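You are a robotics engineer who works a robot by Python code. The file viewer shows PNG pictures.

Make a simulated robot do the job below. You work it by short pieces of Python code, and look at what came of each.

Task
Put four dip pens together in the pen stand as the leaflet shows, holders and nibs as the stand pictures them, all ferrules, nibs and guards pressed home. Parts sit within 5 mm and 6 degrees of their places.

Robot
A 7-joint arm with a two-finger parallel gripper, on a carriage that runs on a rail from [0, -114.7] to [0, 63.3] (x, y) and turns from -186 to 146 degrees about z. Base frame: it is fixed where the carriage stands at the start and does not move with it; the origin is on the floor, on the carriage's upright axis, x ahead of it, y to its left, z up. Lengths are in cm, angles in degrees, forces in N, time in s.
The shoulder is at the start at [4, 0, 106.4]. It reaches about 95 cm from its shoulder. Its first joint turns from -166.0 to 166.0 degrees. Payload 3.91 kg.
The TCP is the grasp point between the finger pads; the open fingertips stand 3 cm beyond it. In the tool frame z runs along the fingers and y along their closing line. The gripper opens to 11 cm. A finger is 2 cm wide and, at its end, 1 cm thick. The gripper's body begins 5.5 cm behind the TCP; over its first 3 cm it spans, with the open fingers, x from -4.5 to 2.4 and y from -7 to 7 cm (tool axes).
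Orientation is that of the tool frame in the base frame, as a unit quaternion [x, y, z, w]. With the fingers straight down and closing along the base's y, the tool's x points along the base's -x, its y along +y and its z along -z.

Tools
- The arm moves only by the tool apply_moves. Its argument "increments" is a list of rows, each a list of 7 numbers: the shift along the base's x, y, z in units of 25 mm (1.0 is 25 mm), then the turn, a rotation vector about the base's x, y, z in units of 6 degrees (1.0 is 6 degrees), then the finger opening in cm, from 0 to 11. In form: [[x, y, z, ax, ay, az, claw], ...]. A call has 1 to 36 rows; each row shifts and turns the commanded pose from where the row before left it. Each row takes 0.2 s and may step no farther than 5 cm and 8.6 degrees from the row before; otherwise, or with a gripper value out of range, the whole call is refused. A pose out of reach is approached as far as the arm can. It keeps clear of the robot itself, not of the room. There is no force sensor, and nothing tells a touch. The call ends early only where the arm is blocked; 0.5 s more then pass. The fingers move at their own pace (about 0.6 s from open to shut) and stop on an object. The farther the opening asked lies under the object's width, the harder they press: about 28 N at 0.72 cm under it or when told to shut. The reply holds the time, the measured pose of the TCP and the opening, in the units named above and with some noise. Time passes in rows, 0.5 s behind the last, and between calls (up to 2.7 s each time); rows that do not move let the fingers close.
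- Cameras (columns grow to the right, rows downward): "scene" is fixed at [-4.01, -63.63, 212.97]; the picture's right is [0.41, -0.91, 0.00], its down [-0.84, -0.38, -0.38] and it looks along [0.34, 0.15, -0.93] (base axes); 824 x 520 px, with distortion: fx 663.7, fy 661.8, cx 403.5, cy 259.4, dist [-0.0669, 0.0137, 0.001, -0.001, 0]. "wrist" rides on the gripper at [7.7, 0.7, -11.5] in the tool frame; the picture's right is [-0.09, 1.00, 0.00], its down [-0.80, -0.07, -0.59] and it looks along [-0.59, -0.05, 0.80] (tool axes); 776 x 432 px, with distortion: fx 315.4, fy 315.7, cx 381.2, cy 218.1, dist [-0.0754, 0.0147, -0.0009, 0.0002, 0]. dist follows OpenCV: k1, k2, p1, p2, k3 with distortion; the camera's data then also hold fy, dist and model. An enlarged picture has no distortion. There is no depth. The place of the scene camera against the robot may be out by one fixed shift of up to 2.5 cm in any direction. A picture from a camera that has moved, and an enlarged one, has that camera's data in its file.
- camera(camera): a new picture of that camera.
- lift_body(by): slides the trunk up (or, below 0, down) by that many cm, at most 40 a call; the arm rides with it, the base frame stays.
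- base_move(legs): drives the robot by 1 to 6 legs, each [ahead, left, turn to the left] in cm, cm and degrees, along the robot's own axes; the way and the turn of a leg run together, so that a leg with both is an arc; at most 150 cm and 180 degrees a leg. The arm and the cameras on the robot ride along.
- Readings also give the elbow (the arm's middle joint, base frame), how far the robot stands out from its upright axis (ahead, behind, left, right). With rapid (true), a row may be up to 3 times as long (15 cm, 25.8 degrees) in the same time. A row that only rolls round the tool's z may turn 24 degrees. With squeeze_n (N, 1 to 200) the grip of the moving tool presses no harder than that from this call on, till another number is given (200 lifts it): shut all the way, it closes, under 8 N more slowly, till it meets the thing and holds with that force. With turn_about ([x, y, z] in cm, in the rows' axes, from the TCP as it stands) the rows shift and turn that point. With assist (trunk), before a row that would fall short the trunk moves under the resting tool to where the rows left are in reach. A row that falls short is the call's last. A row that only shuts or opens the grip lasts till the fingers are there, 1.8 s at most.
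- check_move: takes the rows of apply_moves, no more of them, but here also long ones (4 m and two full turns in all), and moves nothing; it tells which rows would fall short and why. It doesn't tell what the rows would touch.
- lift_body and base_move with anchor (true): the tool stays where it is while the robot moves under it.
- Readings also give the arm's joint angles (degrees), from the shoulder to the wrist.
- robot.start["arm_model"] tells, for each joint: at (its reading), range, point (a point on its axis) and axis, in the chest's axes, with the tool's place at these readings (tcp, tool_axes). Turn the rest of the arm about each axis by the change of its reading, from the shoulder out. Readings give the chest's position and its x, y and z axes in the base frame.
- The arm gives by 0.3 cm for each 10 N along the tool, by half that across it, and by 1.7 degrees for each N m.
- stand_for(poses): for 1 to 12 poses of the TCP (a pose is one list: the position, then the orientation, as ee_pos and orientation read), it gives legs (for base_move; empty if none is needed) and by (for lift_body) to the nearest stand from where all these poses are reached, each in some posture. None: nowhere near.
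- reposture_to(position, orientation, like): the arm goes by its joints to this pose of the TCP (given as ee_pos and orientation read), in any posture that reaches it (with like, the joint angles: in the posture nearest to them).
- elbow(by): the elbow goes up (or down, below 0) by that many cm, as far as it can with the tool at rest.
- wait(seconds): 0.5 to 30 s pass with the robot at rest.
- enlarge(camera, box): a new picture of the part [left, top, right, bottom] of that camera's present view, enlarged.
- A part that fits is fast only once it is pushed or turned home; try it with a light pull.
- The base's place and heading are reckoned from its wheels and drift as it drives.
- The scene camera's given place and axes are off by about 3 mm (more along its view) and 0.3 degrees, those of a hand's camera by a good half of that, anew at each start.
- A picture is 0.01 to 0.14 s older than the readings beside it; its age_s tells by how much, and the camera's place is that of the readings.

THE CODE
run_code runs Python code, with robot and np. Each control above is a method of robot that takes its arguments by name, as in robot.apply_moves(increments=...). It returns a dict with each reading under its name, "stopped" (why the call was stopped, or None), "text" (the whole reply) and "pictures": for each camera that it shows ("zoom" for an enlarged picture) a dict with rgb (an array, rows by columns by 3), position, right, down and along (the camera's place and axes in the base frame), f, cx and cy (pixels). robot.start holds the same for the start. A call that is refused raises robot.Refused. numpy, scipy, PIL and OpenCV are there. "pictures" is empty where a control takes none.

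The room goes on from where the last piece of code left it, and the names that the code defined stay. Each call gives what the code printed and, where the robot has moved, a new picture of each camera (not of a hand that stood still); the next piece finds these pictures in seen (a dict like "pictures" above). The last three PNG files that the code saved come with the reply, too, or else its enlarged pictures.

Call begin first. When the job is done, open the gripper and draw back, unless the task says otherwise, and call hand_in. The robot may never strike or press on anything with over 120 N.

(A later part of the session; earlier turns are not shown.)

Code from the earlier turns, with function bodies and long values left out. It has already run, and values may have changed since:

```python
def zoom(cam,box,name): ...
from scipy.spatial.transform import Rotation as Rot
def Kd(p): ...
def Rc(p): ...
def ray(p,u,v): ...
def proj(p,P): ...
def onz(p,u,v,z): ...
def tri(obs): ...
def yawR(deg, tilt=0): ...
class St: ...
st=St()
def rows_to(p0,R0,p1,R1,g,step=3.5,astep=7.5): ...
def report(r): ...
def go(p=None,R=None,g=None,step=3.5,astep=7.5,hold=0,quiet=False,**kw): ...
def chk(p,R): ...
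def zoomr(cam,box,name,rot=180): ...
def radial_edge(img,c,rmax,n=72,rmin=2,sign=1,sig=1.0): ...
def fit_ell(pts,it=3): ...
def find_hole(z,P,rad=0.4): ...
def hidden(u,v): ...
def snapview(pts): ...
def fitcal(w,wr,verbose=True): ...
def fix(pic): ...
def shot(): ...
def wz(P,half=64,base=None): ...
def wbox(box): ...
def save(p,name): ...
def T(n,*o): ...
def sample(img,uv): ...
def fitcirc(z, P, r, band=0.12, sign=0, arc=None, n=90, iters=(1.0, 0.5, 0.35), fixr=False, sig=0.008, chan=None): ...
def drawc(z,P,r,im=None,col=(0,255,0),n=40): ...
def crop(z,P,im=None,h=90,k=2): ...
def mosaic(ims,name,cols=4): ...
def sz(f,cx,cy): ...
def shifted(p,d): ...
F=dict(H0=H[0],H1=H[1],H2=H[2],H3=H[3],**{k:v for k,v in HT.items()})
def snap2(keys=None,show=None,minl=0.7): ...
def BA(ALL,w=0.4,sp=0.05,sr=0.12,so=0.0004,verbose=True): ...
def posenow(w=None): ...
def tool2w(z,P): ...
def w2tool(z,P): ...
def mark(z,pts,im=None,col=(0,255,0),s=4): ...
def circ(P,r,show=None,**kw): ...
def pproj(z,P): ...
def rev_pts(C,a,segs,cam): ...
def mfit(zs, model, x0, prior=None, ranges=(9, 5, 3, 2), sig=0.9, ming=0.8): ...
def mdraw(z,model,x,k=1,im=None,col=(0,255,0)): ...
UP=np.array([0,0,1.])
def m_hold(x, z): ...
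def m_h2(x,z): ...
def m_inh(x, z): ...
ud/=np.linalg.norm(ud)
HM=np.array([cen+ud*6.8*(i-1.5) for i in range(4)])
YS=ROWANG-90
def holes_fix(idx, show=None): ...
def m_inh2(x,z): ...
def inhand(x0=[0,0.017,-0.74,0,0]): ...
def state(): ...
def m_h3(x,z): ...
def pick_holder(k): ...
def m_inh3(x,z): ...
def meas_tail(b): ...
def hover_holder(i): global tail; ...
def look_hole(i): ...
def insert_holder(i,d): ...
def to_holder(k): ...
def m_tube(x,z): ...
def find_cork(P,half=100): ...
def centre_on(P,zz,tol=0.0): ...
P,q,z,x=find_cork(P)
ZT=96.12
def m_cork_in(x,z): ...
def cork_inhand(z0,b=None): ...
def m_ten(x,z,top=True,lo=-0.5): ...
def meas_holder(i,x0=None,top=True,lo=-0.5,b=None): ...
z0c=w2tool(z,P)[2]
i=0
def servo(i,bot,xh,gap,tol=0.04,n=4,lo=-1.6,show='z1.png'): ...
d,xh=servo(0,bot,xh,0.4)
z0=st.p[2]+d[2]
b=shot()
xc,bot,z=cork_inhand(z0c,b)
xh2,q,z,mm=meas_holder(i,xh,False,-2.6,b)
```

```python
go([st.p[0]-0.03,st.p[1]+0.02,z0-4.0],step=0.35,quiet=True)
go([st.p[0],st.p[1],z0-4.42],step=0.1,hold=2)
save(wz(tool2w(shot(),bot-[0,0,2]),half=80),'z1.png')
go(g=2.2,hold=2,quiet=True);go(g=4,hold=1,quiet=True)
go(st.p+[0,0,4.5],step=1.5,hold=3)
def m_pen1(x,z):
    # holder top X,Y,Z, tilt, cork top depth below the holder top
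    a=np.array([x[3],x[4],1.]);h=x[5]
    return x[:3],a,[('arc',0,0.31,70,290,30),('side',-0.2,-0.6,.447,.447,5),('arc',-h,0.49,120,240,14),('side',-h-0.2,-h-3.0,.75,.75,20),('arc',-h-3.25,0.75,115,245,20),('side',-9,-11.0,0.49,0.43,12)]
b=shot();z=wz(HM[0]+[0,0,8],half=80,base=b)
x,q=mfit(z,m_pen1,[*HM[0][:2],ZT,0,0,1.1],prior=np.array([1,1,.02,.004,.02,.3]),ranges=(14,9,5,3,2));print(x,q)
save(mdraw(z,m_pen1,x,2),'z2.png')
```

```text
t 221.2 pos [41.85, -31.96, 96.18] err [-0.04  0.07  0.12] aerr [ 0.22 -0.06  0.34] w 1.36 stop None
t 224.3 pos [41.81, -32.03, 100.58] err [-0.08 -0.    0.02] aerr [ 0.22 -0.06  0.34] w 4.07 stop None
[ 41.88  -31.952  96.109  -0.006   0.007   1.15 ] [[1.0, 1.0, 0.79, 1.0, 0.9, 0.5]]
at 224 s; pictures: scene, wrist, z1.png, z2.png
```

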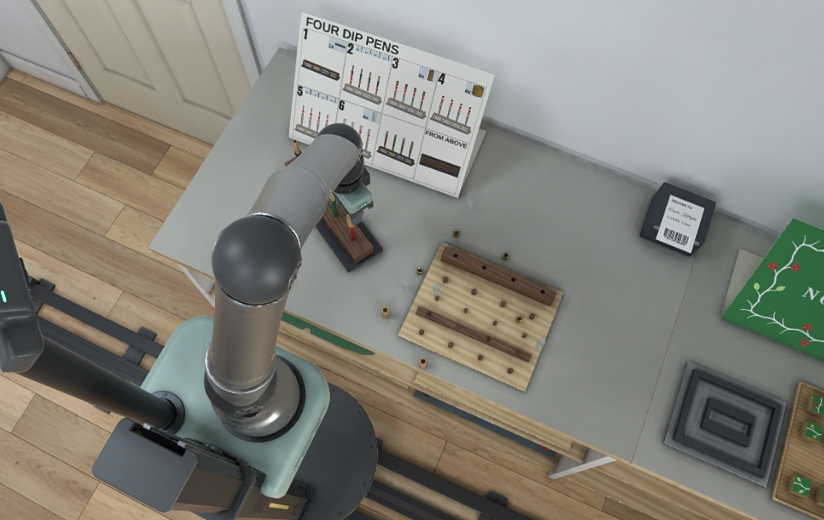

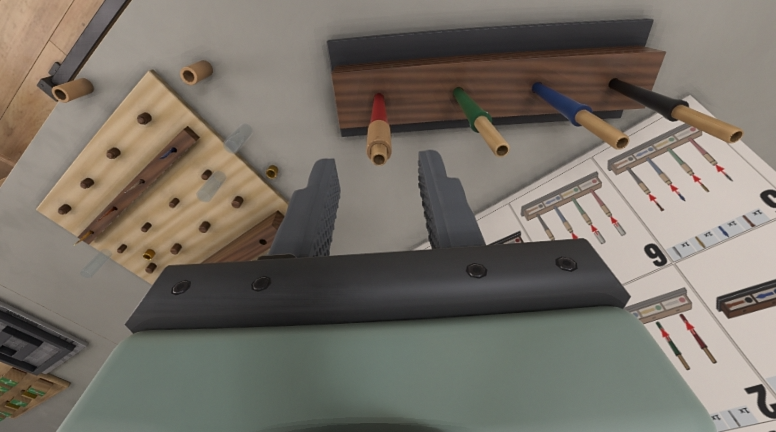

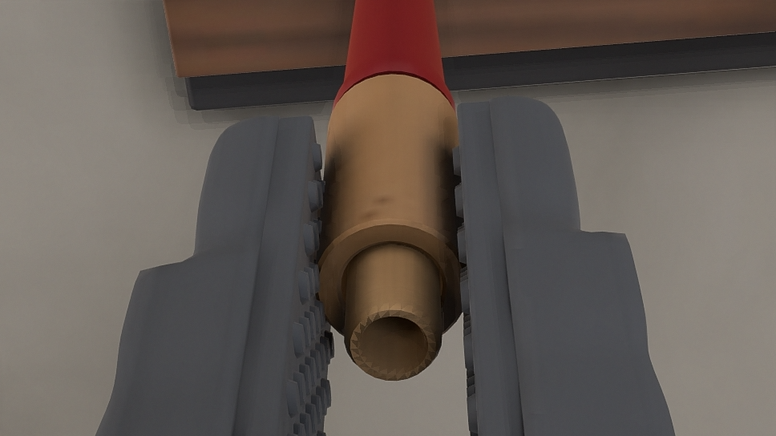

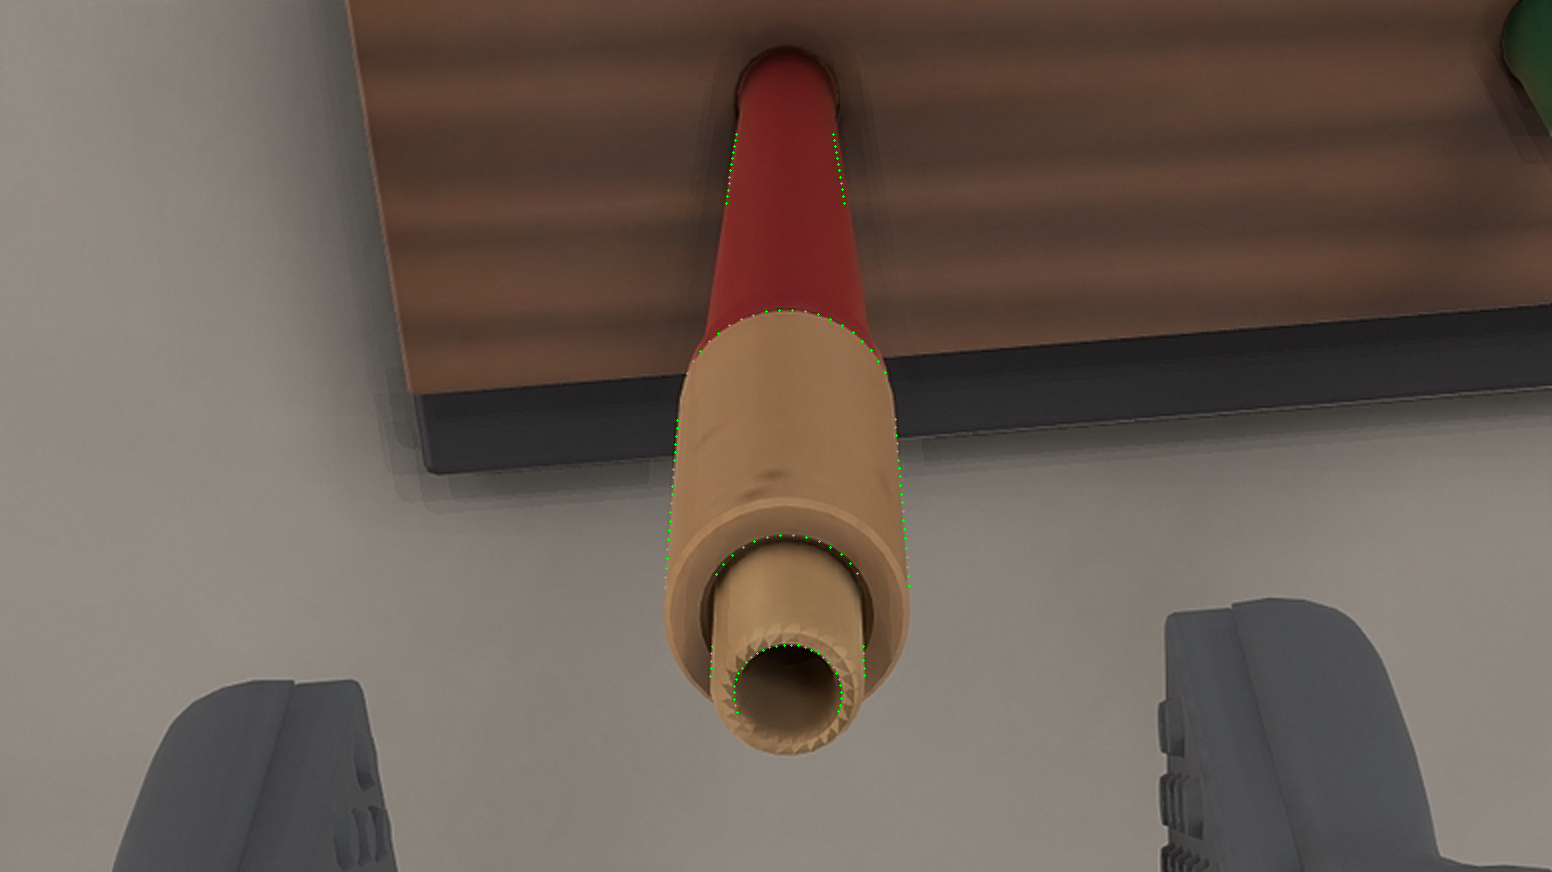

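```python
def pick_cork(k,yaw=0):
    global z0c
    P=F[k]
    go([st.p[0],st.p[1],104],g=4,quiet=True)
    go([P[0],P[1],104],yawR(yaw),quiet=True)
    go([P[0],P[1],92],hold=2,quiet=True)
    for zz in (87.5,84.2,None):
        P1,q,z,x=find_cork(P);assert min(q[:3])>0.55 and np.linalg.norm(P1-P)<1.2
        P=P1;d=P-tool2w(z,[0,0,w2tool(z,P)[2]])
        if zz: go([st.p[0]+d[0],st.p[1]+d[1],zz],step=1.5,hold=4)
        else: assert np.hypot(*d[:2])<0.25
    z0c=w2tool(z,P)[2]
    go(g=2.0,hold=1,quiet=True);go(g=0,hold=6,squeeze_n=15)
    assert 1.25<st.last['gripper_width']<1.6
    go(st.p+[0,0,2],step=1,quiet=True);go([st.p[0],st.p[1],104.5],quiet=True)
def put_cork(i):
    go([HM[i][0],HM[i][1],104.5],yawR(YS),hold=3)
    b=shot();xc,bot,z=cork_inhand(z0c,b)
    xh,q,z,mm=meas_holder(i,b=b);assert min(q[:2])>0.6
    d,xh=servo(i,bot,xh,0.4);assert np.hypot(*d[:2])<0.1
    z0=st.p[2]+d[2]
    go([st.p[0],st.p[1],z0-0.7],step=0.15,hold=2)
    b=shot();xc2,bot2,z=cork_inhand(z0c,b);xh2,q,z,mm=meas_holder(i,xh,False,-2.6,b);d=xh2[:3]-tool2w(b,bot);print(d)
    assert st.last['ee_pos'][2]-st.p[2]<0.3 and np.linalg.norm(bot2-bot)<0.08
    go([st.p[0]+d[0]*.5,st.p[1]+d[1]*.5,z0-4.0],step=0.35,quiet=True)
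    go([st.p[0],st.p[1],z0-4.42],step=0.1,hold=2)
    go(g=2.2,hold=2,quiet=True);go(g=4,hold=1,quiet=True)
    go(st.p+[0,0,4.5],step=1.5,hold=3)
    b=shot();z=wz(HM[i]+[0,0,8],half=80,base=b)
    x,q=mfit(z,m_pen1,[*HM[i][:2],ZT,0,0,1.1],prior=np.array([1,1,.02,.004,.02,.3]),ranges=(14,9,5,3,2));print(x,q)
    save(mdraw(z,m_pen1,x),'z2.png')
pick_cork('c2');put_cork(1)
```

```text
cork [ 30.705 -44.566  83.138   0.489   0.745   3.241] [[1.0, 0.55, 0.96, 0.95]] tool [-0.04  -0.015  8.873]
Traceback (most recent call last):
  File "code46", line 33, in <module>
    pick_cork('c2');put_cork(1)
    ~~~~~~~~~^^^^^^
  File "code46", line 9, in pick_cork
    P1,q,z,x=find_cork(P);assert min(q[:3])>0.55 and np.linalg.norm(P1-P)<1.2
                                 ^^^^^^^^^^^^^^^^^^^^^^^^^^^^^^^^^^^^^^^^^^^^
AssertionError
at 228 s; pictures: scene, wrist, 592_zoom.png, 593_zoom.png
```

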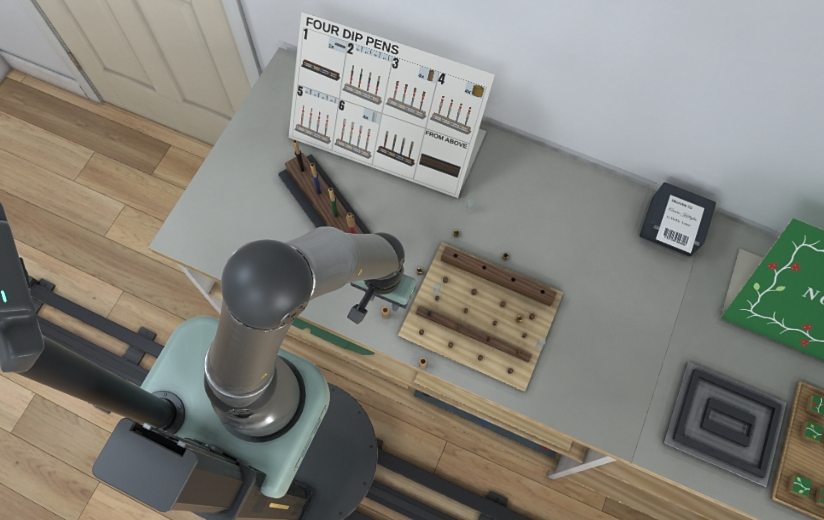

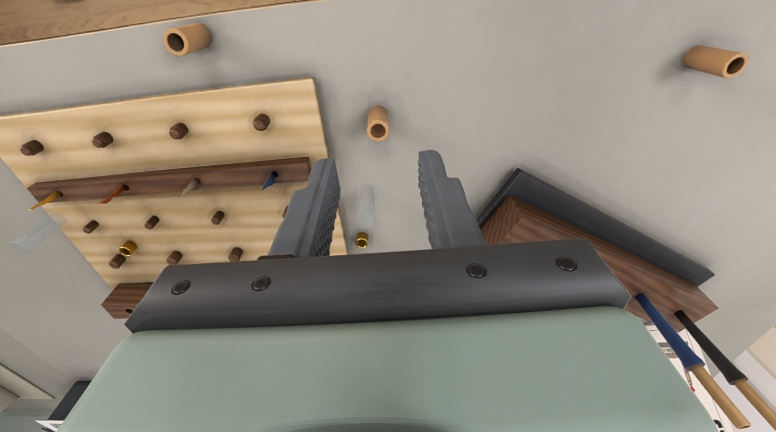

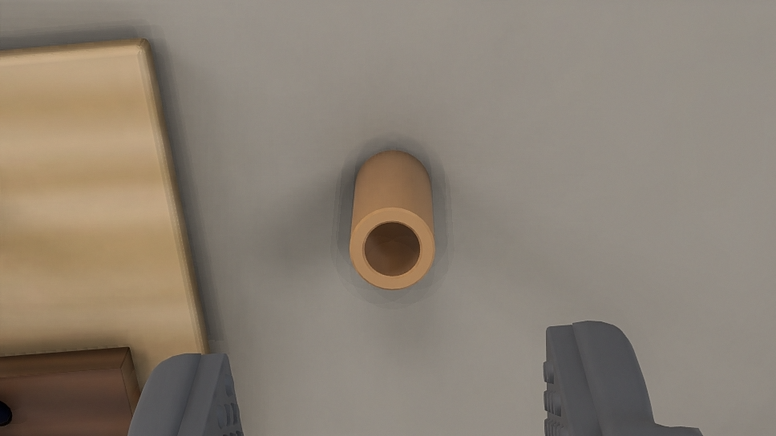

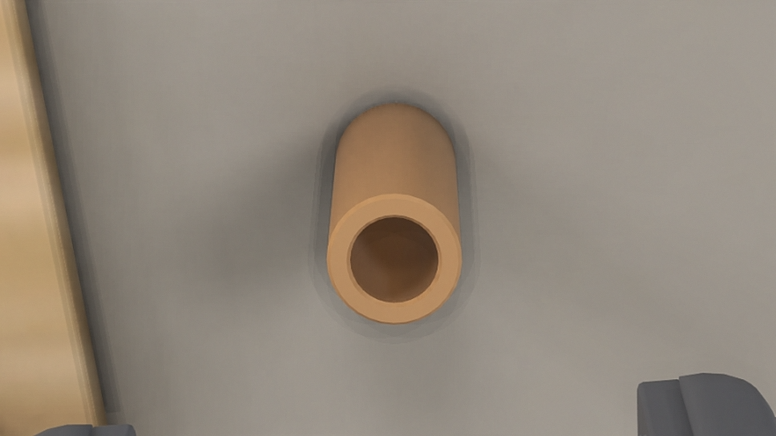

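```python
def pick_cork(k,yaw=0,approach=True):
    global z0c
    P=F[k]
    if approach:
        go([st.p[0],st.p[1],104],g=4,quiet=True)
        go([P[0],P[1],104],yawR(yaw),quiet=True)
        go([P[0],P[1],92],hold=2,quiet=True)
    for zz in (87.5,84.2,None):
        P1,q,z,x=find_cork(P);assert q[0]>0.7 and q[2]>0.6 and np.linalg.norm(P1-P)<1.2
        P=P1;d=P-tool2w(z,[0,0,w2tool(z,P)[2]])
        if zz: go([st.p[0]+d[0],st.p[1]+d[1],zz],step=1.5,hold=4)
        else: assert np.hypot(*d[:2])<0.25
    z0c=w2tool(z,P)[2]
    go(g=2.0,hold=1,quiet=True);go(g=0,hold=6,squeeze_n=15)
    assert 1.25<st.last['gripper_width']<1.6
    go(st.p+[0,0,2],step=1,quiet=True);go([st.p[0],st.p[1],104.5],quiet=True)
pick_cork('c2',approach=False);put_cork(1)
```

```text
cork [ 30.705 -44.566  83.138   0.489   0.745   3.24 ] [[1.0, 0.6, 1.0, 0.95]] tool [-0.04  -0.015  8.873]
t 229.6 pos [30.66, -44.64, 87.43] err [-0.06 -0.04 -0.07] aerr [0.   0.   0.34] w 4.07 stop None
cork [ 30.656 -44.602  83.138   0.486   0.744   3.207] [[0.94, 1.0, 1.0, 0.8]] tool [0.032 0.021 4.324]
t 231.1 pos [30.56, -44.61, 84.22] err [-0.13 -0.03  0.02] aerr [0.   0.   0.34] w 4.07 stop None
cork [ 30.725 -44.534  83.138   0.489   0.748   3.215] [[0.92, 1.0, 0.89, 1.0]] tool [-0.106  0.064  1.073]
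t 234.3 pos [30.56, -44.61, 84.23] err [-0.13 -0.03  0.03] aerr [0.   0.   0.34] w 1.4 stop None
t 238.7 pos [45.27, -26.06, 104.44] err [-0.02  0.05 -0.06] aerr [0.   0.   0.08] w 1.4 stop None
 cork in hand [-0.124  0.018  1.08   0.003 -0.   ] [[0.97, 1.0, 1.0]] bottom [-0.134  0.02   4.33 ]
 holder [ 45.22  -26.173  96.129   0.004  -0.003] [[1.0, 1.0, 0.47, 1.0, 1.0]]
t 240.2 pos [45.16, -25.97, 101.03] err [0.05 0.18 0.14] aerr [0.   0.   0.22] w 1.4 stop None
 holder [ 45.266 -26.082  96.138   0.004  -0.003] [[1.0, 1.0, 0.63, 1.0]]
 d [ 0.004  0.019 -0.499]
t 242.3 pos [45.13, -26.05, 99.69] err [ 0.02  0.1  -0.  ] aerr [0.   0.   0.22] w 1.4 stop None
 cork in hand [-0.123  0.018  1.08   0.003 -0.   ] [[0.97, 1.0, 1.0]] bottom [-0.133  0.02   4.33 ]
 holder [ 45.217 -26.132  96.139   0.004  -0.003] [[1.0, 1.0, 0.8, 0.95]]
[-0.029  0.013  0.778]
t 246.1 pos [45.07, -26.09, 96.15] err [-0.02  0.05  0.18] aerr [0.   0.   0.22] w 1.4 stop None
t 249.6 pos [45.13, -26.23, 100.73] err [ 0.04 -0.09  0.26] aerr [0.   0.   0.22] w 4.01 stop None
[ 45.27  -26.126  96.114  -0.006   0.      1.209] [[0.3, 0.4, 0.64, 1.0, 0.95, 0.5]]
at 250 s; pictures: scene, wrist, z1.png, z2.png
```

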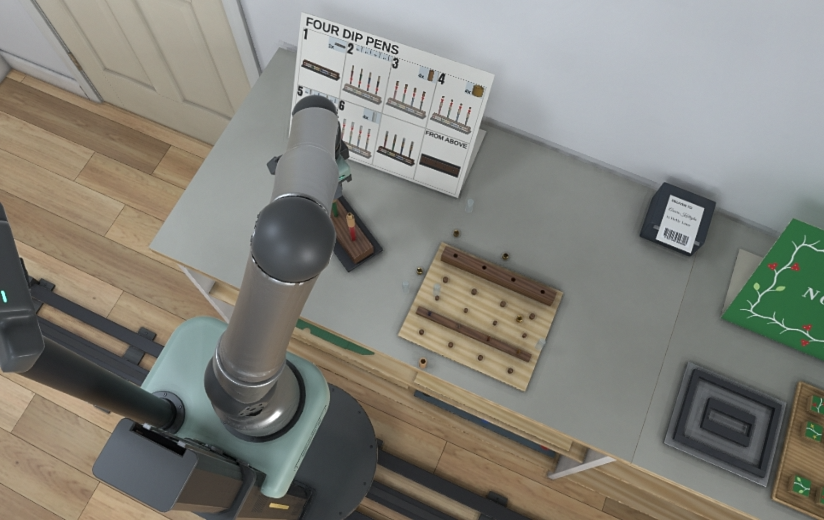

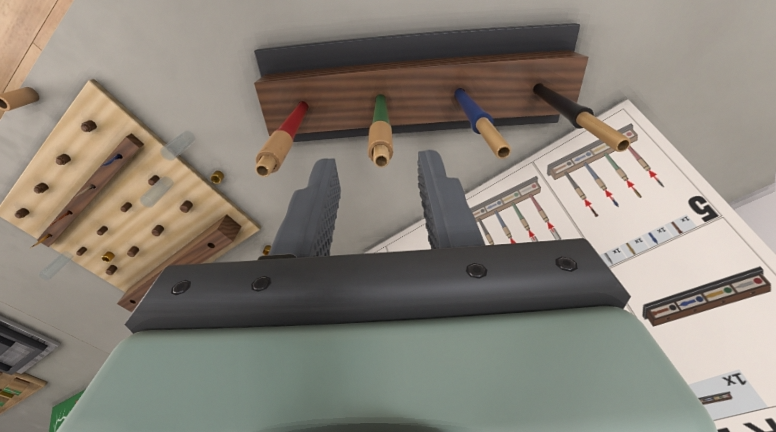

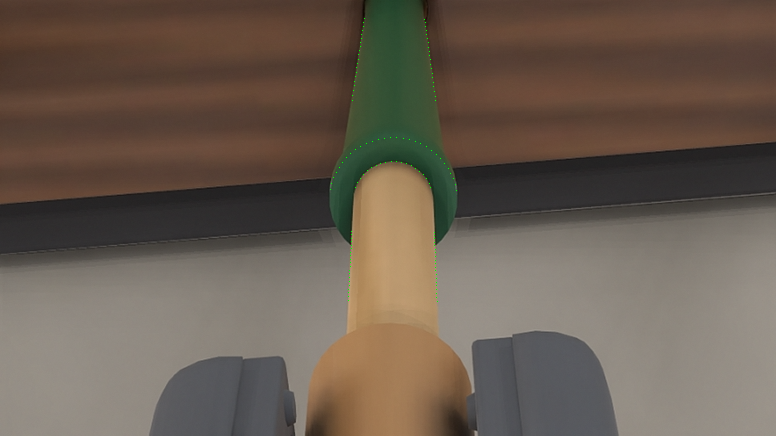

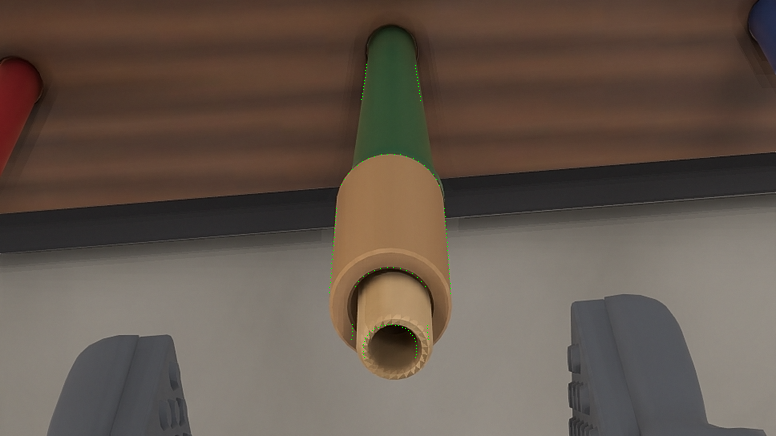

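```python
chk([F['c3'][0],F['c3'][1],104],yawR(0))
pick_cork('c3');put_cork(2)
print(st.last['text'])
for zz in (84.2,88,92,104):
    r=robot.stand_for(poses=[[F['c1'][0],F['c1'][1],zz]+list(yawR(0).as_quat())]);print(zz,r['text'])
```

```text
every row is in reach
cork [ 24.092 -55.805  83.121   0.489   0.75    3.22 ] [[1.0, 0.6, 1.0, 0.85]] tool [0.152 0.041 8.901]
t 256.0 pos [24.05, -55.66, 87.67] err [0.06 0.24 0.17] aerr [ 0.11  0.   -0.11] w 4.01 stop None
cork [ 24.043 -55.843  83.121   0.488   0.749   3.223] [[1.0, 1.0, 1.0, 0.9]] tool [-0.02  -0.082  4.472]
t 257.5 pos [24.23, -55.92, 84.33] err [0.22 0.06 0.13] aerr [ 0.11  0.   -0.11] w 4.01 stop None
cork [ 24.161 -55.845  83.121   0.489   0.751   3.23 ] [[1.0, 1.0, 0.96, 0.9]] tool [-0.029  0.1    1.151]
t 260.9 pos [24.23, -55.92, 84.33] err [0.22 0.06 0.13] aerr [ 0.11  0.   -0.11] w 1.35 stop None
t 266.6 pos [48.81, -20.19, 104.55] err [0.08 0.05 0.05] aerr [-0.14 -0.08  0.34] w 1.35 stop None
 cork in hand [-0.051  0.016  1.143 -0.002  0.   ] [[1.0, 0.93, 1.0]] bottom [-0.046  0.015  4.393]
 holder [ 48.595 -20.176  96.126   0.003  -0.004] [[1.0, 1.0, 0.4, 1.0, 0.97]]
t 268.1 pos [48.62, -20.18, 100.88] err [ 0.12  0.01 -0.01] aerr [-0.14 -0.08  0.45] w 1.35 stop None
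 holder [ 48.642 -20.204  96.128   0.003  -0.004] [[1.0, 1.0, 0.63, 1.0]]
 d [ 0.026 -0.005 -0.365]
t 270.2 pos [48.5, -20.14, 100.3] err [-0.    0.05  0.47] aerr [-0.28 -0.16  0.34] w 1.34 stop None
 cork in hand [-0.069  0.017  1.142  0.007  0.041] [[0.61, 0.5, 0.55]] bottom [-0.092 -0.117  4.392]
 holder [ 48.621 -20.236  96.126   0.003  -0.001] [[1.0, 1.0, 0.83, 0.85]]
[ 0.067 -0.053  0.432]
Traceback (most recent call last):
  File "code48", line 3, in <module>
    pick_cork('c3');put_cork(2)
                    ~~~~~~~~^^^
  File "code46", line 25, in put_cork
    assert st.last['ee_pos'][2]-st.p[2]<0.3 and np.linalg.norm(bot2-bot)<0.08
           ^^^^^^^^^^^^^^^^^^^^^^^^^^^^^^^^^^^^^^^^^^^^^^^^^^^^^^^^^^^^^^^^^^
AssertionError
at 270 s; pictures: scene, wrist, z1.png
```

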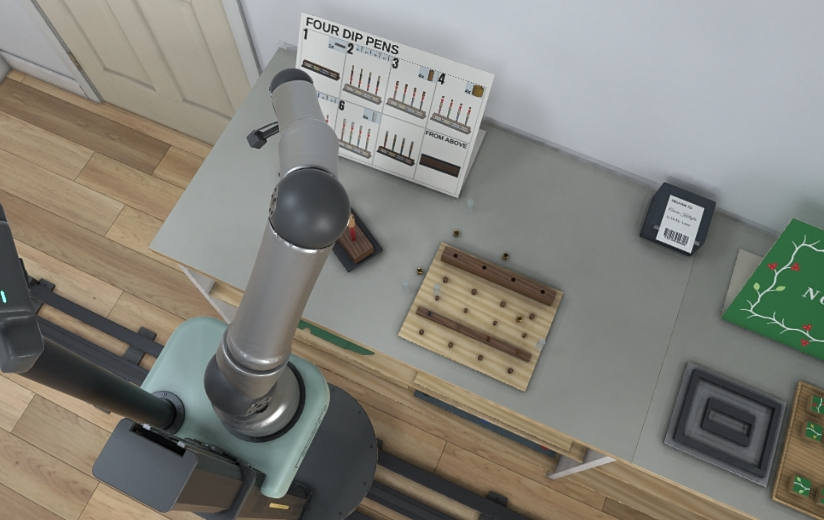

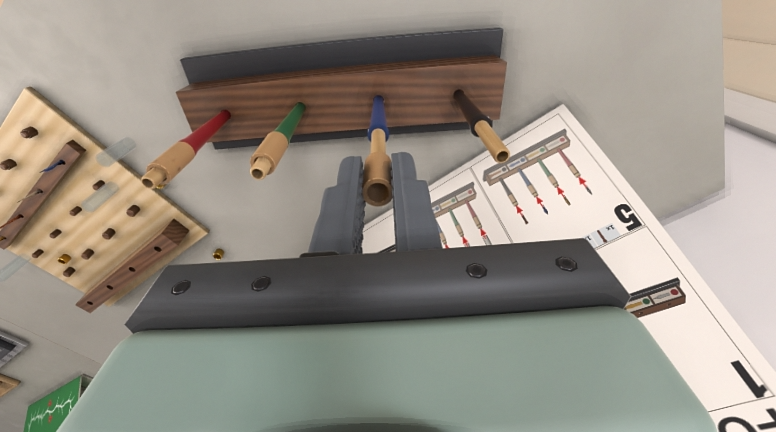

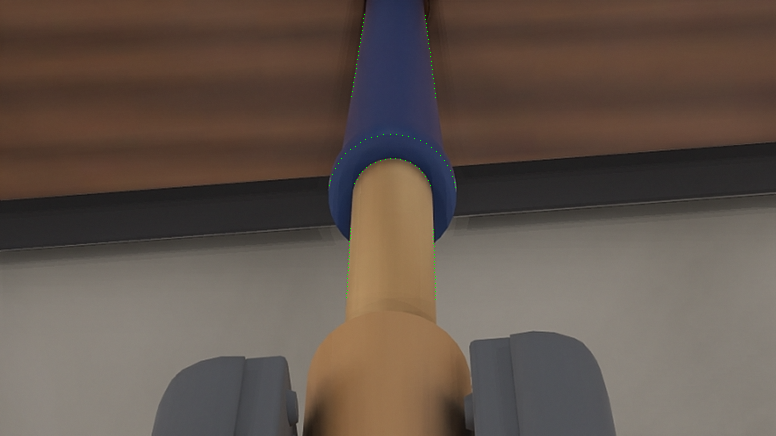

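```python
b=shot();save(wz(tool2w(b,[0,0,3.5]),half=56,base=b),'z1.png')
go(st.p+[0,0,1.2],step=0.3,hold=3)
b=shot();xc,bot,z=cork_inhand(z0c,b);save(mdraw(z,m_cork_in,xc),'z2.png')
go(st.p+[0,0,2.5],step=1,hold=3)
b=shot();xh,q,z,mm=meas_holder(2,b=b);save(mdraw(z,mm,xh),'z3.png');print(xh[:3]-tool2w(b,bot))
```

```text
t 271.7 pos [48.65, -20.29, 101.2] err [ 0.15 -0.1   0.17] aerr [-0.22  0.06  0.34] w 1.33 stop None
 cork in hand [-0.061  0.015  1.14   0.034  0.017] [[0.58, 0.93, 0.35]] bottom [-0.171 -0.041  4.39 ]
t 273.0 pos [48.46, -20.17, 103.7] err [-0.04  0.02  0.17] aerr [-0.22  0.06  0.34] w 1.33 stop None
 holder [ 48.586 -20.155  96.121   0.002  -0.001] [[1.0, 1.0, 0.57, 1.0, 0.97]]
[-0.017  0.153 -3.112]
at 273 s; pictures: scene, wrist, z1.png, z2.png, z3.png
```

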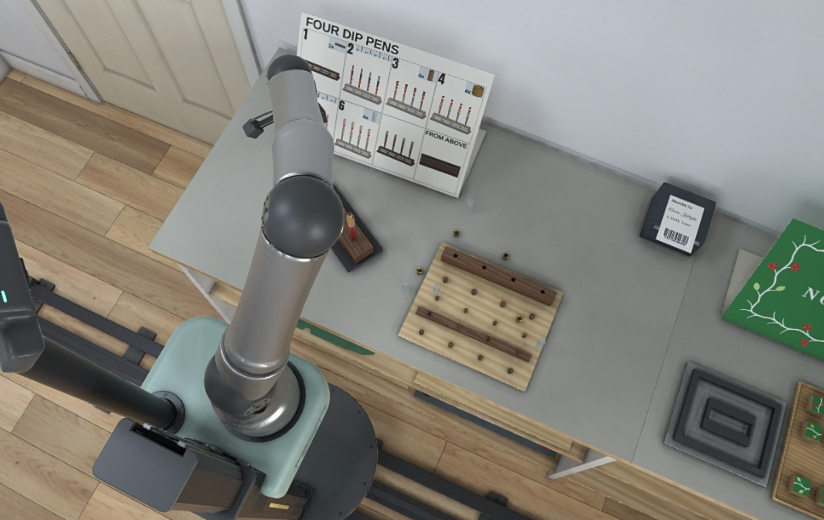

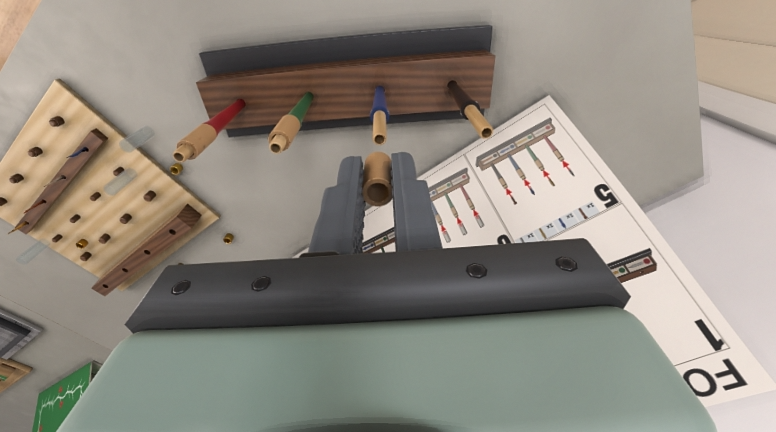

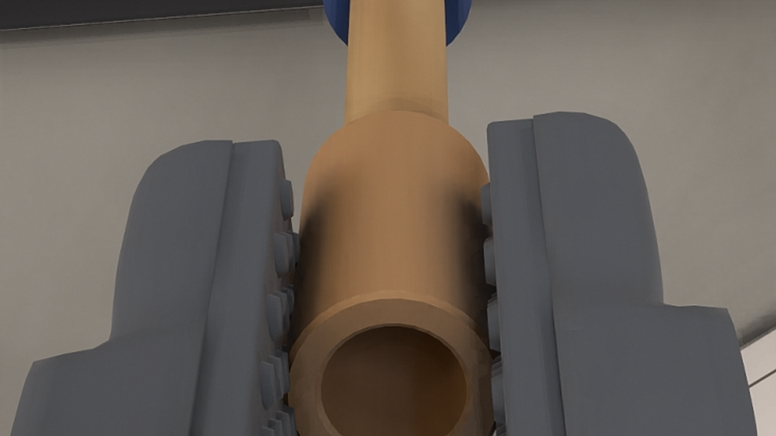

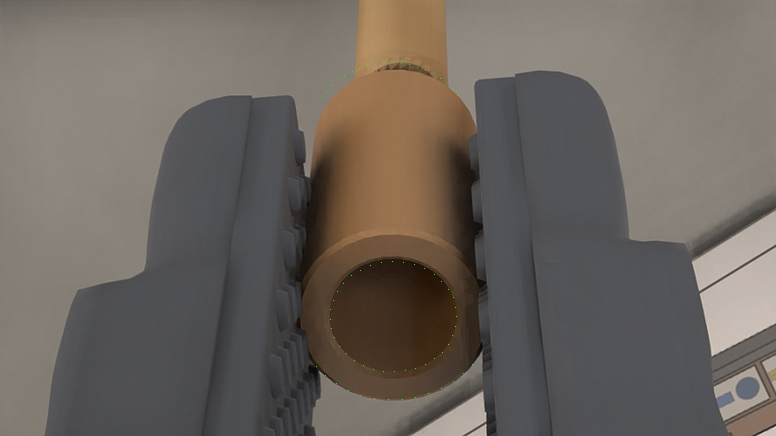

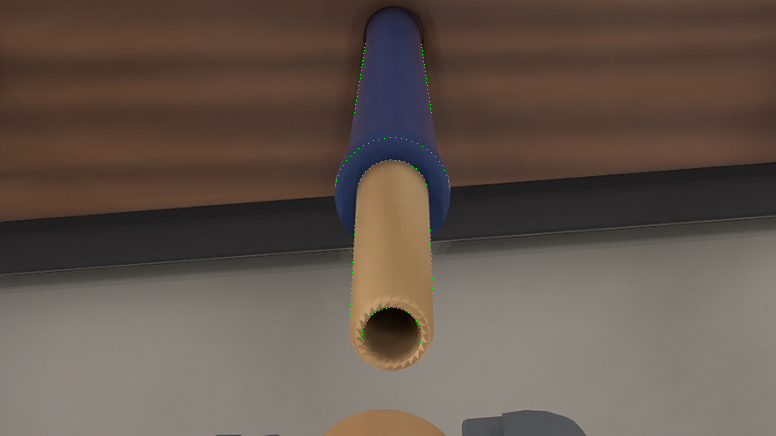

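```python
def cork_inhand2(x0,b=None):
    b=b or shot();z=wz(tool2w(b,[0,0,x0[2]+1.4]),half=64,base=b)
    best=None
    for tx in (0,0.03,0.06,-0.03,-0.06):
        x,q=mfit(z,m_cork_in,[x0[0],x0[1],x0[2],tx,0],prior=np.array([.2,1,.3,.1,.02]),ranges=(14,9,5,3,2))
        if best is None or sum(q[0])>best[0]: best=(sum(q[0]),x,q)
    _,x,q=best
    bot=x[:3]-3.25*np.array([x[3],x[4],-1]);print(' cork in hand',x,q,'bottom',bot);return x,bot,z
xc,bot,z=cork_inhand2([-0.05,0.015,1.14]);save(mdraw(z,m_cork_in,xc,2),'z1.png')
```

```text
cork in hand [0.016 0.019 1.04  0.068 0.002] [[0.97, 0.93, 1.0]] bottom [-0.204  0.012  4.29 ]
at 273 s; pictures: z1.png
```

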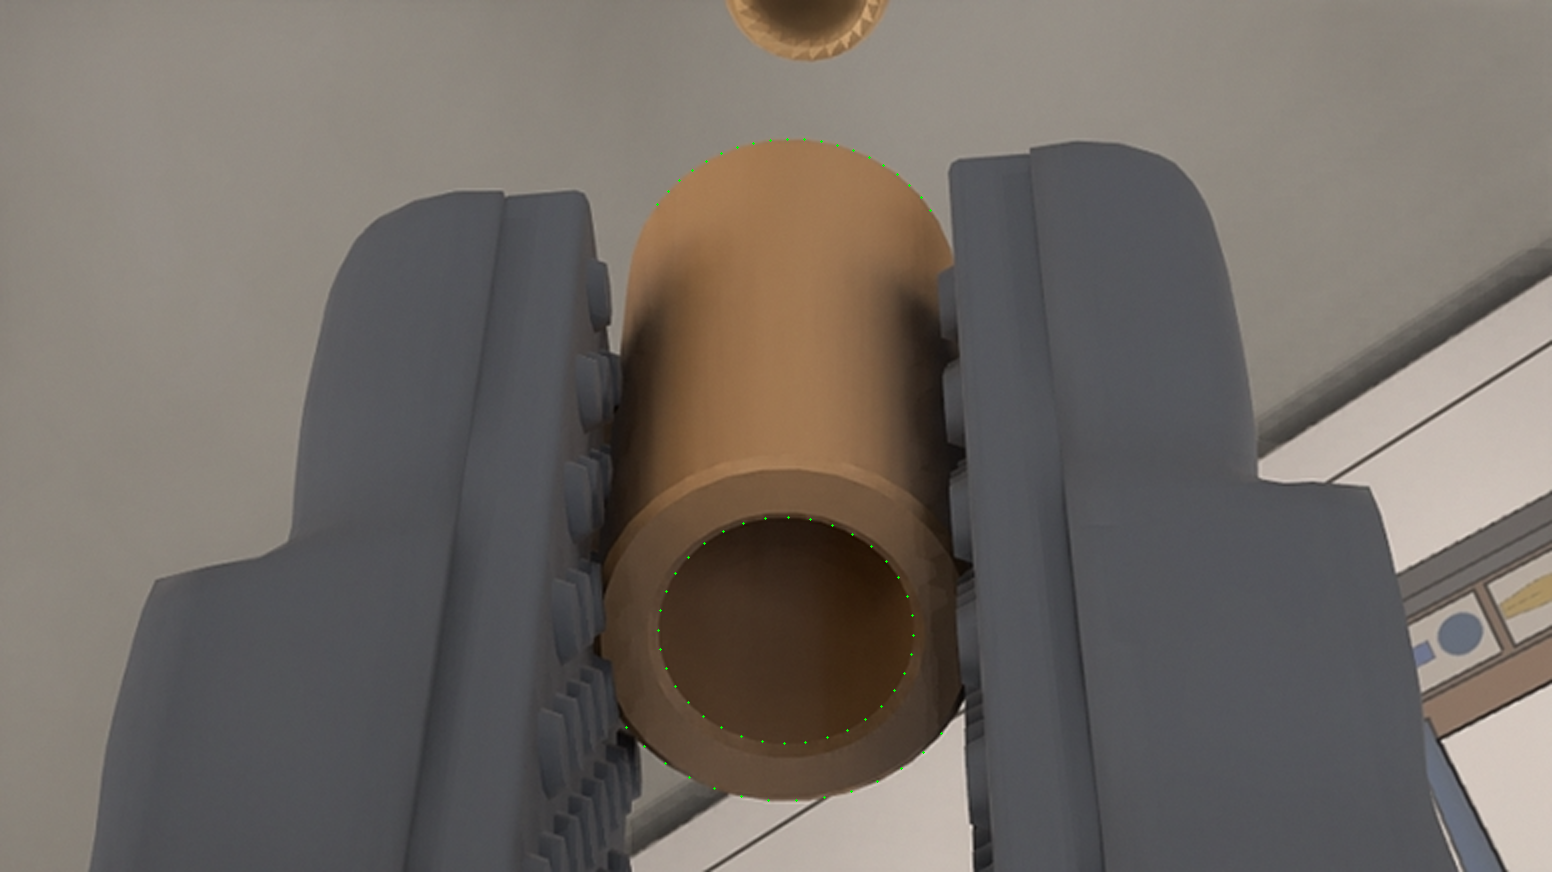

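```python
def level(xc,bot,yaw=None):
    # turn the tool about the part's bottom so that the part's axis is upright
    yaw=YS if yaw is None else yaw
    a=np.array([xc[3],xc[4],-1.]);a/=np.linalg.norm(a);R0=yawR(yaw);w=R0.apply(a)
    rv=np.cross(w,UP);Rn=Rot.from_rotvec(rv/np.linalg.norm(rv)*np.arccos(w@UP))*R0
    p=st.p+st.R.apply(bot)-Rn.apply(bot);go(p,Rn,astep=2,hold=3)
level(xc,bot)
b=shot();xh,q,z,mm=meas_holder(2,b=b);d=xh[:3]-tool2w(b,bot);print(d)
go(st.p+[d[0],d[1],-0.5],step=0.25,hold=2,squeeze_n=25)
import io,contextlib
def quietly(f,*a,**k):
    with contextlib.redirect_stdout(io.StringIO()): return f(*a,**k)
for k in range(8):
    b=shot();xh,q,z,mm=quietly(meas_holder,2,xh,False,-1.6,b);d=xh[:3]-tool2w(b,bot)
    print(k,'d',d,'meas err',(np.array(st.last['ee_pos'])-st.p).round(2),q)
    if d[2]>-0.7: break
    go(st.p+[0,0,-0.3],step=0.15,hold=1,quiet=True)
save(mdraw(z,mm,xh),'z1.png')
```

```text
t 274.1 pos [48.7, -20.33, 103.74] err [-0.05  0.01  0.21] aerr [ 0.18 -0.33  0.55] w 1.33 stop None
 holder [ 48.656 -20.185  96.124   0.004  -0.001] [[1.0, 1.0, 0.47, 1.0, 0.93]]
[-0.014  0.082 -3.228]
t 275.2 pos [48.65, -20.3, 103.12] err [-0.08 -0.04  0.09] aerr [ 0.18 -0.33  0.55] w 1.34 stop None
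0 d [-0.062 -0.01  -2.661] meas err [-0.08 -0.04  0.09] [1.0, 1.0, 0.47, 1.0]
1 d [-0.057 -0.008 -2.423] meas err [ 0.01 -0.02  0.21] [1.0, 1.0, 0.4, 1.0]
2 d [-0.065  0.013 -2.013] meas err [0.11 0.02 0.01] [1.0, 1.0, 0.4, 1.0]
3 d [-0.051  0.007 -1.776] meas err [-0.01 -0.09  0.13] [1.0, 1.0, 0.4, 1.0]
4 d [-0.044 -0.002 -1.517] meas err [0.07 0.02 0.21] [1.0, 1.0, 0.37, 1.0]
5 d [-0.059 -0.015 -1.171] meas err [0.09 0.04 0.13] [1.0, 1.0, 0.47, 1.0]
6 d [-0.059 -0.017 -0.892] meas err [ 0.05 -0.06  0.17] [1.0, 1.0, 0.37, 1.0]
7 d [-0.065  0.005 -0.523] meas err [-0.02  0.    0.04] [1.0, 1.0, 0.5, 1.0]
at 280 s; pictures: scene, wrist, z1.png
```

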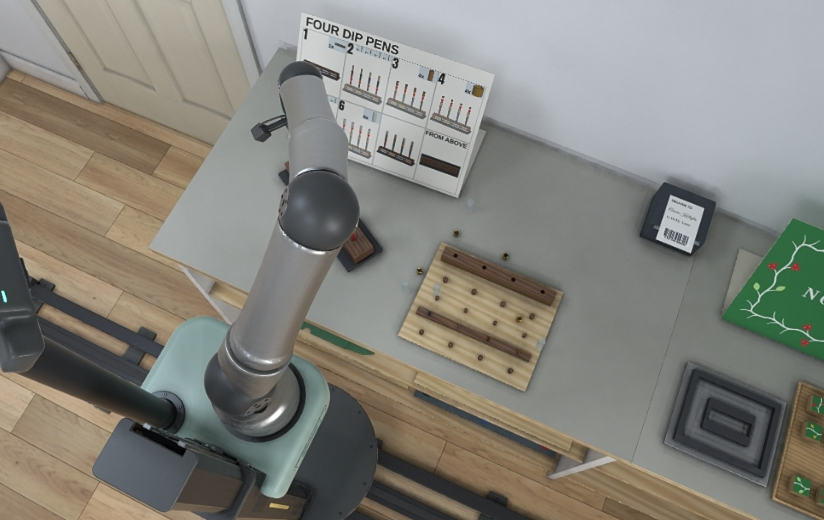

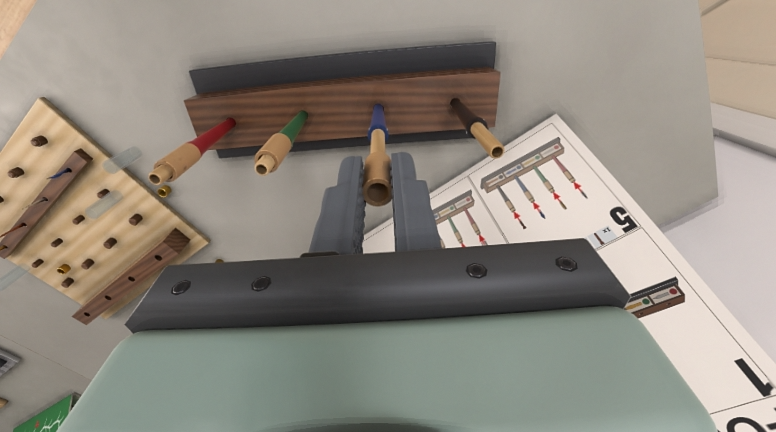

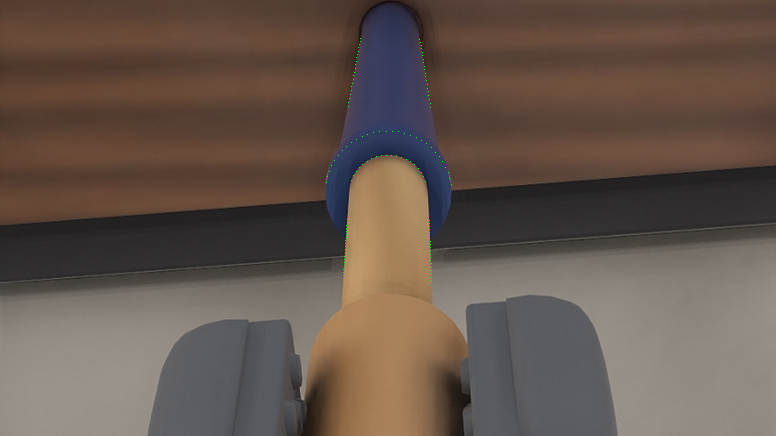

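```python
def creep(meas,gap_end=0.25,dz=0.3,tol=0.025,maxn=16):
    # meas()->d (target minus held end, world). slow descent with blended corrections
    zs=[];first=True
    for k in range(maxn):
        d=meas();zs.append(st.p[2]+d[2]);z0=np.mean(zs[-5:]);gap=st.p[2]-z0
        print('  d',d.round(3),'gap %.2f'%gap)
        e=np.hypot(*d[:2])
        if gap<gap_end+0.06:
            if e<tol*1.6: return z0
            go(st.p+[0,0,1.2],step=0.6,quiet=True);go(st.p+[d[0]*.8,d[1]*.8,-0.3],step=0.15,hold=1,quiet=True);continue
        g=0.85 if e>tol*0.6 else 0
        go(st.p+[d[0]*g,d[1]*g,-min(dz if gap<1.3 else 0.45,gap-gap_end)],step=0.15,hold=1,quiet=True)
    raise RuntimeError('not lined up')
def cork_meas(i,bot):
    def f():
        global xh,zlast,mmlast
        b=shot();xh,q,zlast,mmlast=quietly(meas_holder,i,xh,False,-1.6,b);assert min(q[:2])>0.6
        return xh[:3]-tool2w(b,bot)
    return f
go(st.p+[0,0,1.5],step=0.6,quiet=True);go(st.p+[-0.06,0,-0.3],step=0.15,hold=1,quiet=True)
z0=creep(cork_meas(2,bot))
go([st.p[0],st.p[1],z0-0.3],step=0.12,hold=1)
b=shot();xh2,q,z,mm=meas_holder(2,xh,False,-2.6,b);print(xh2[:3]-tool2w(b,bot));xc2,bot2,z=cork_inhand2(xc,b)
save(wz(tool2w(b,[0,0,3.5]),half=56,base=b),'z1.png')
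```

```text
d [-0.02  -0.02  -1.762] gap 1.76
  d [-0.013 -0.029 -1.321] gap 1.32
  d [ 0.004  0.078 -0.836] gap 0.86
  d [ 0.015 -0.034 -0.625] gap 0.57
  d [ 0.02  -0.014 -0.274] gap 0.27
t 287.4 pos [48.69, -20.31, 100.32] err [ 0.03 -0.05  0.26] aerr [ 0.15 -0.44  0.54] w 1.34 stop None
 holder [ 48.643 -20.21   96.124   0.004   0.   ] [[1.0, 1.0, 0.5, 1.0]]
[0.012 0.012 0.215]
 cork in hand [0.012 0.016 1.048 0.067 0.   ] [[0.97, 1.0, 0.95]] bottom [-0.206  0.015  4.298]
at 287 s; pictures: scene, wrist, z1.png
```

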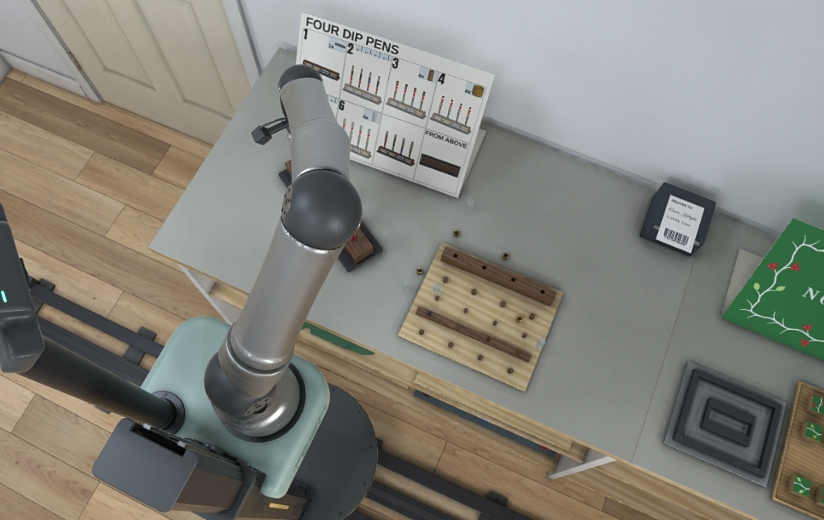

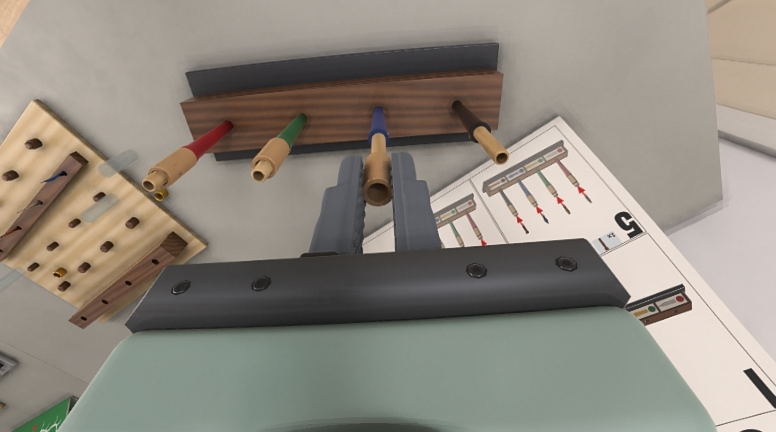

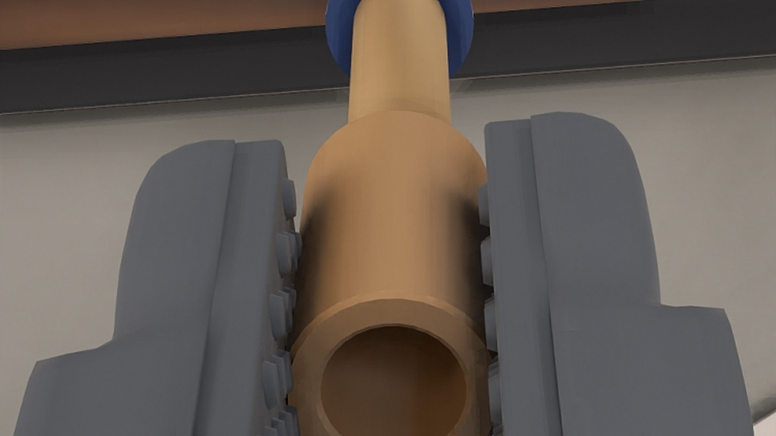

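```python
for dzz in (0.3,0.4,0.6):
    go(st.p+[0,0,-dzz],step=0.15,hold=1)
    b=shot();xc2,bot2,z=cork_inhand2(xc,b)
    assert st.last['ee_pos'][2]-st.p[2]<0.36 and np.linalg.norm(bot2-bot)<0.08
def finish_cork(i,z0):
    go([st.p[0],st.p[1],z0-4.0],step=0.25)
    go([st.p[0],st.p[1],z0-4.38],step=0.1,hold=2)
    go(g=2.2,hold=2,quiet=True);go(g=4,hold=1,quiet=True)
    go(st.p+[0,0,4.5],step=1.5,quiet=True);go([HM[i][0],HM[i][1],st.p[2]+0.3],yawR(YS),hold=3)
    b=shot();z=wz(HM[i]+[0,0,8],half=80,base=b)
    x,q=mfit(z,m_pen1,[*HM[i][:2],ZT,0,0,1.1],prior=np.array([1,1,.02,.004,.02,.3]),ranges=(14,9,5,3,2));print(x,q)
    save(mdraw(z,m_pen1,x),'z2.png')
finish_cork(2,z0)
for zz in (84.2,88,92,104):
    r=robot.stand_for(poses=[[float(v) for v in [F['c1'][0],F['c1'][1],zz]+list(yawR(0).as_quat())]]);print(zz,r['text'])
```

```text
t 288.2 pos [48.67, -20.2, 99.92] err [0.01 0.06 0.16] aerr [ 0.21 -0.22  0.44] w 1.34 stop None
 cork in hand [0.012 0.017 1.047 0.067 0.   ] [[1.0, 1.0, 0.9]] bottom [-0.206  0.015  4.297]
t 289.2 pos [48.64, -20.17, 99.56] err [-0.02  0.09  0.2 ] aerr [ 0.21 -0.22  0.44] w 1.34 stop None
 cork in hand [0.011 0.016 1.049 0.067 0.   ] [[1.0, 1.0, 0.95]] bottom [-0.207  0.015  4.299]
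t 290.4 pos [48.76, -20.26, 99.0] err [0.1  0.   0.24] aerr [ 0.21 -0.22  0.44] w 1.34 stop None
 cork in hand [0.013 0.017 1.046 0.067 0.   ] [[1.0, 1.0, 0.95]] bottom [-0.206  0.016  4.296]
t 292.7 pos [48.87, -20.41, 96.46] err [ 0.21 -0.15  0.1 ] aerr [ 0.21 -0.22  0.44] w 1.34 stop None
t 294.0 pos [48.74, -20.2, 96.18] err [0.08 0.06 0.2 ] aerr [ 0.21 -0.22  0.44] w 1.34 stop None
t 297.7 pos [48.74, -20.2, 101.12] err [0.01 0.04 0.34] aerr [ 0.3  -0.2   0.45] w 4.02 stop None
[ 48.641 -20.179  96.121  -0.004   0.006   1.275] [[1.0, 1.0, 0.64, 1.0, 1.0, 0.5]]
84.2 legs: [[-0.01, -7.52, 0.0]]
by: 0.0
88 legs: []
by: -10.0
92 legs: []
by: -10.0
104 legs: []
by: 0.0
at 298 s; pictures: scene, wrist, z2.png
```

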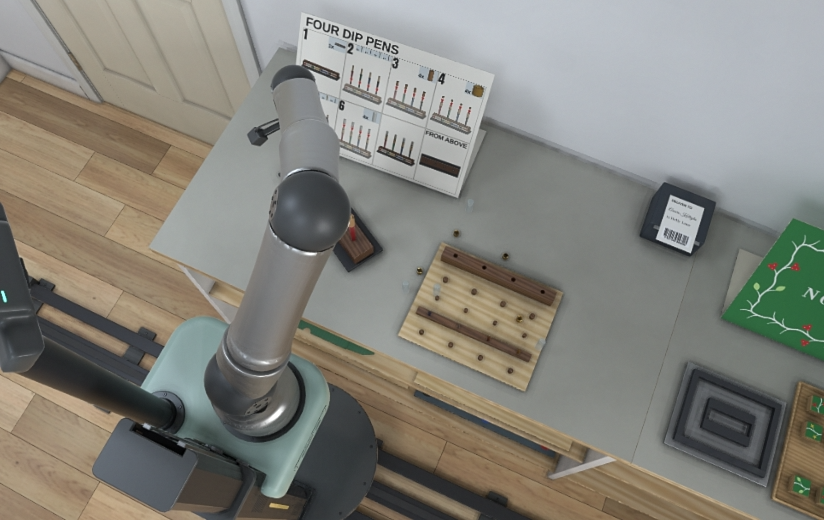

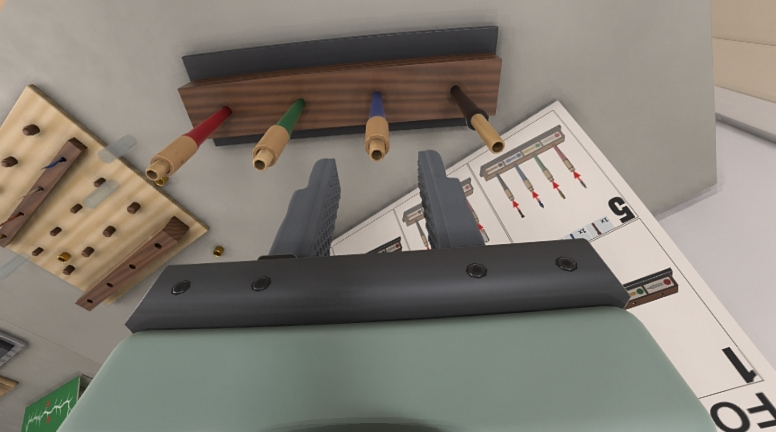

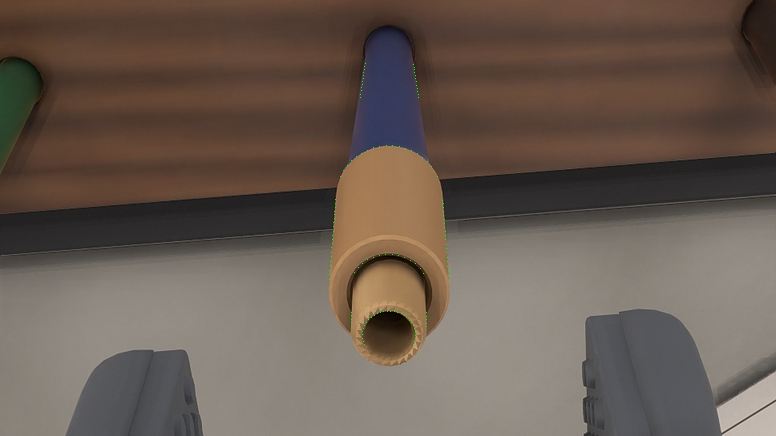

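```python
b=shot();ims=[]
for i in range(4):
    z=wz(HM[i],half=48,base=b)
    f=fitcirc(z,HM[i],0.462,sign=1,band=0.15,arc=(100,260),fixr=True,iters=(1,.5,.3))
    print(i,f['P']-HM[i],f['inl'],(f['P']-HM[i])@ud);ims.append(crop(z,f['P'],drawc(z,f['P'],0.462),90,2))
mosaic(ims,'z1.png')
save(wbox([170,10,520,170]),'z2.png')
```

```text
0 [-0.112  0.061  0.   ] 0.8777777777777778 -0.0037904422705799194
1 [-0.1   0.03  0.  ] 0.9222222222222223 -0.02518435131822161
2 [-0.091  0.026  0.   ] 0.9222222222222223 -0.02329451868002019
3 [-0.088 -0.024  0.   ] 0.8777777777777778 -0.06506363089586917
at 298 s; pictures: z1.png, z2.png
```

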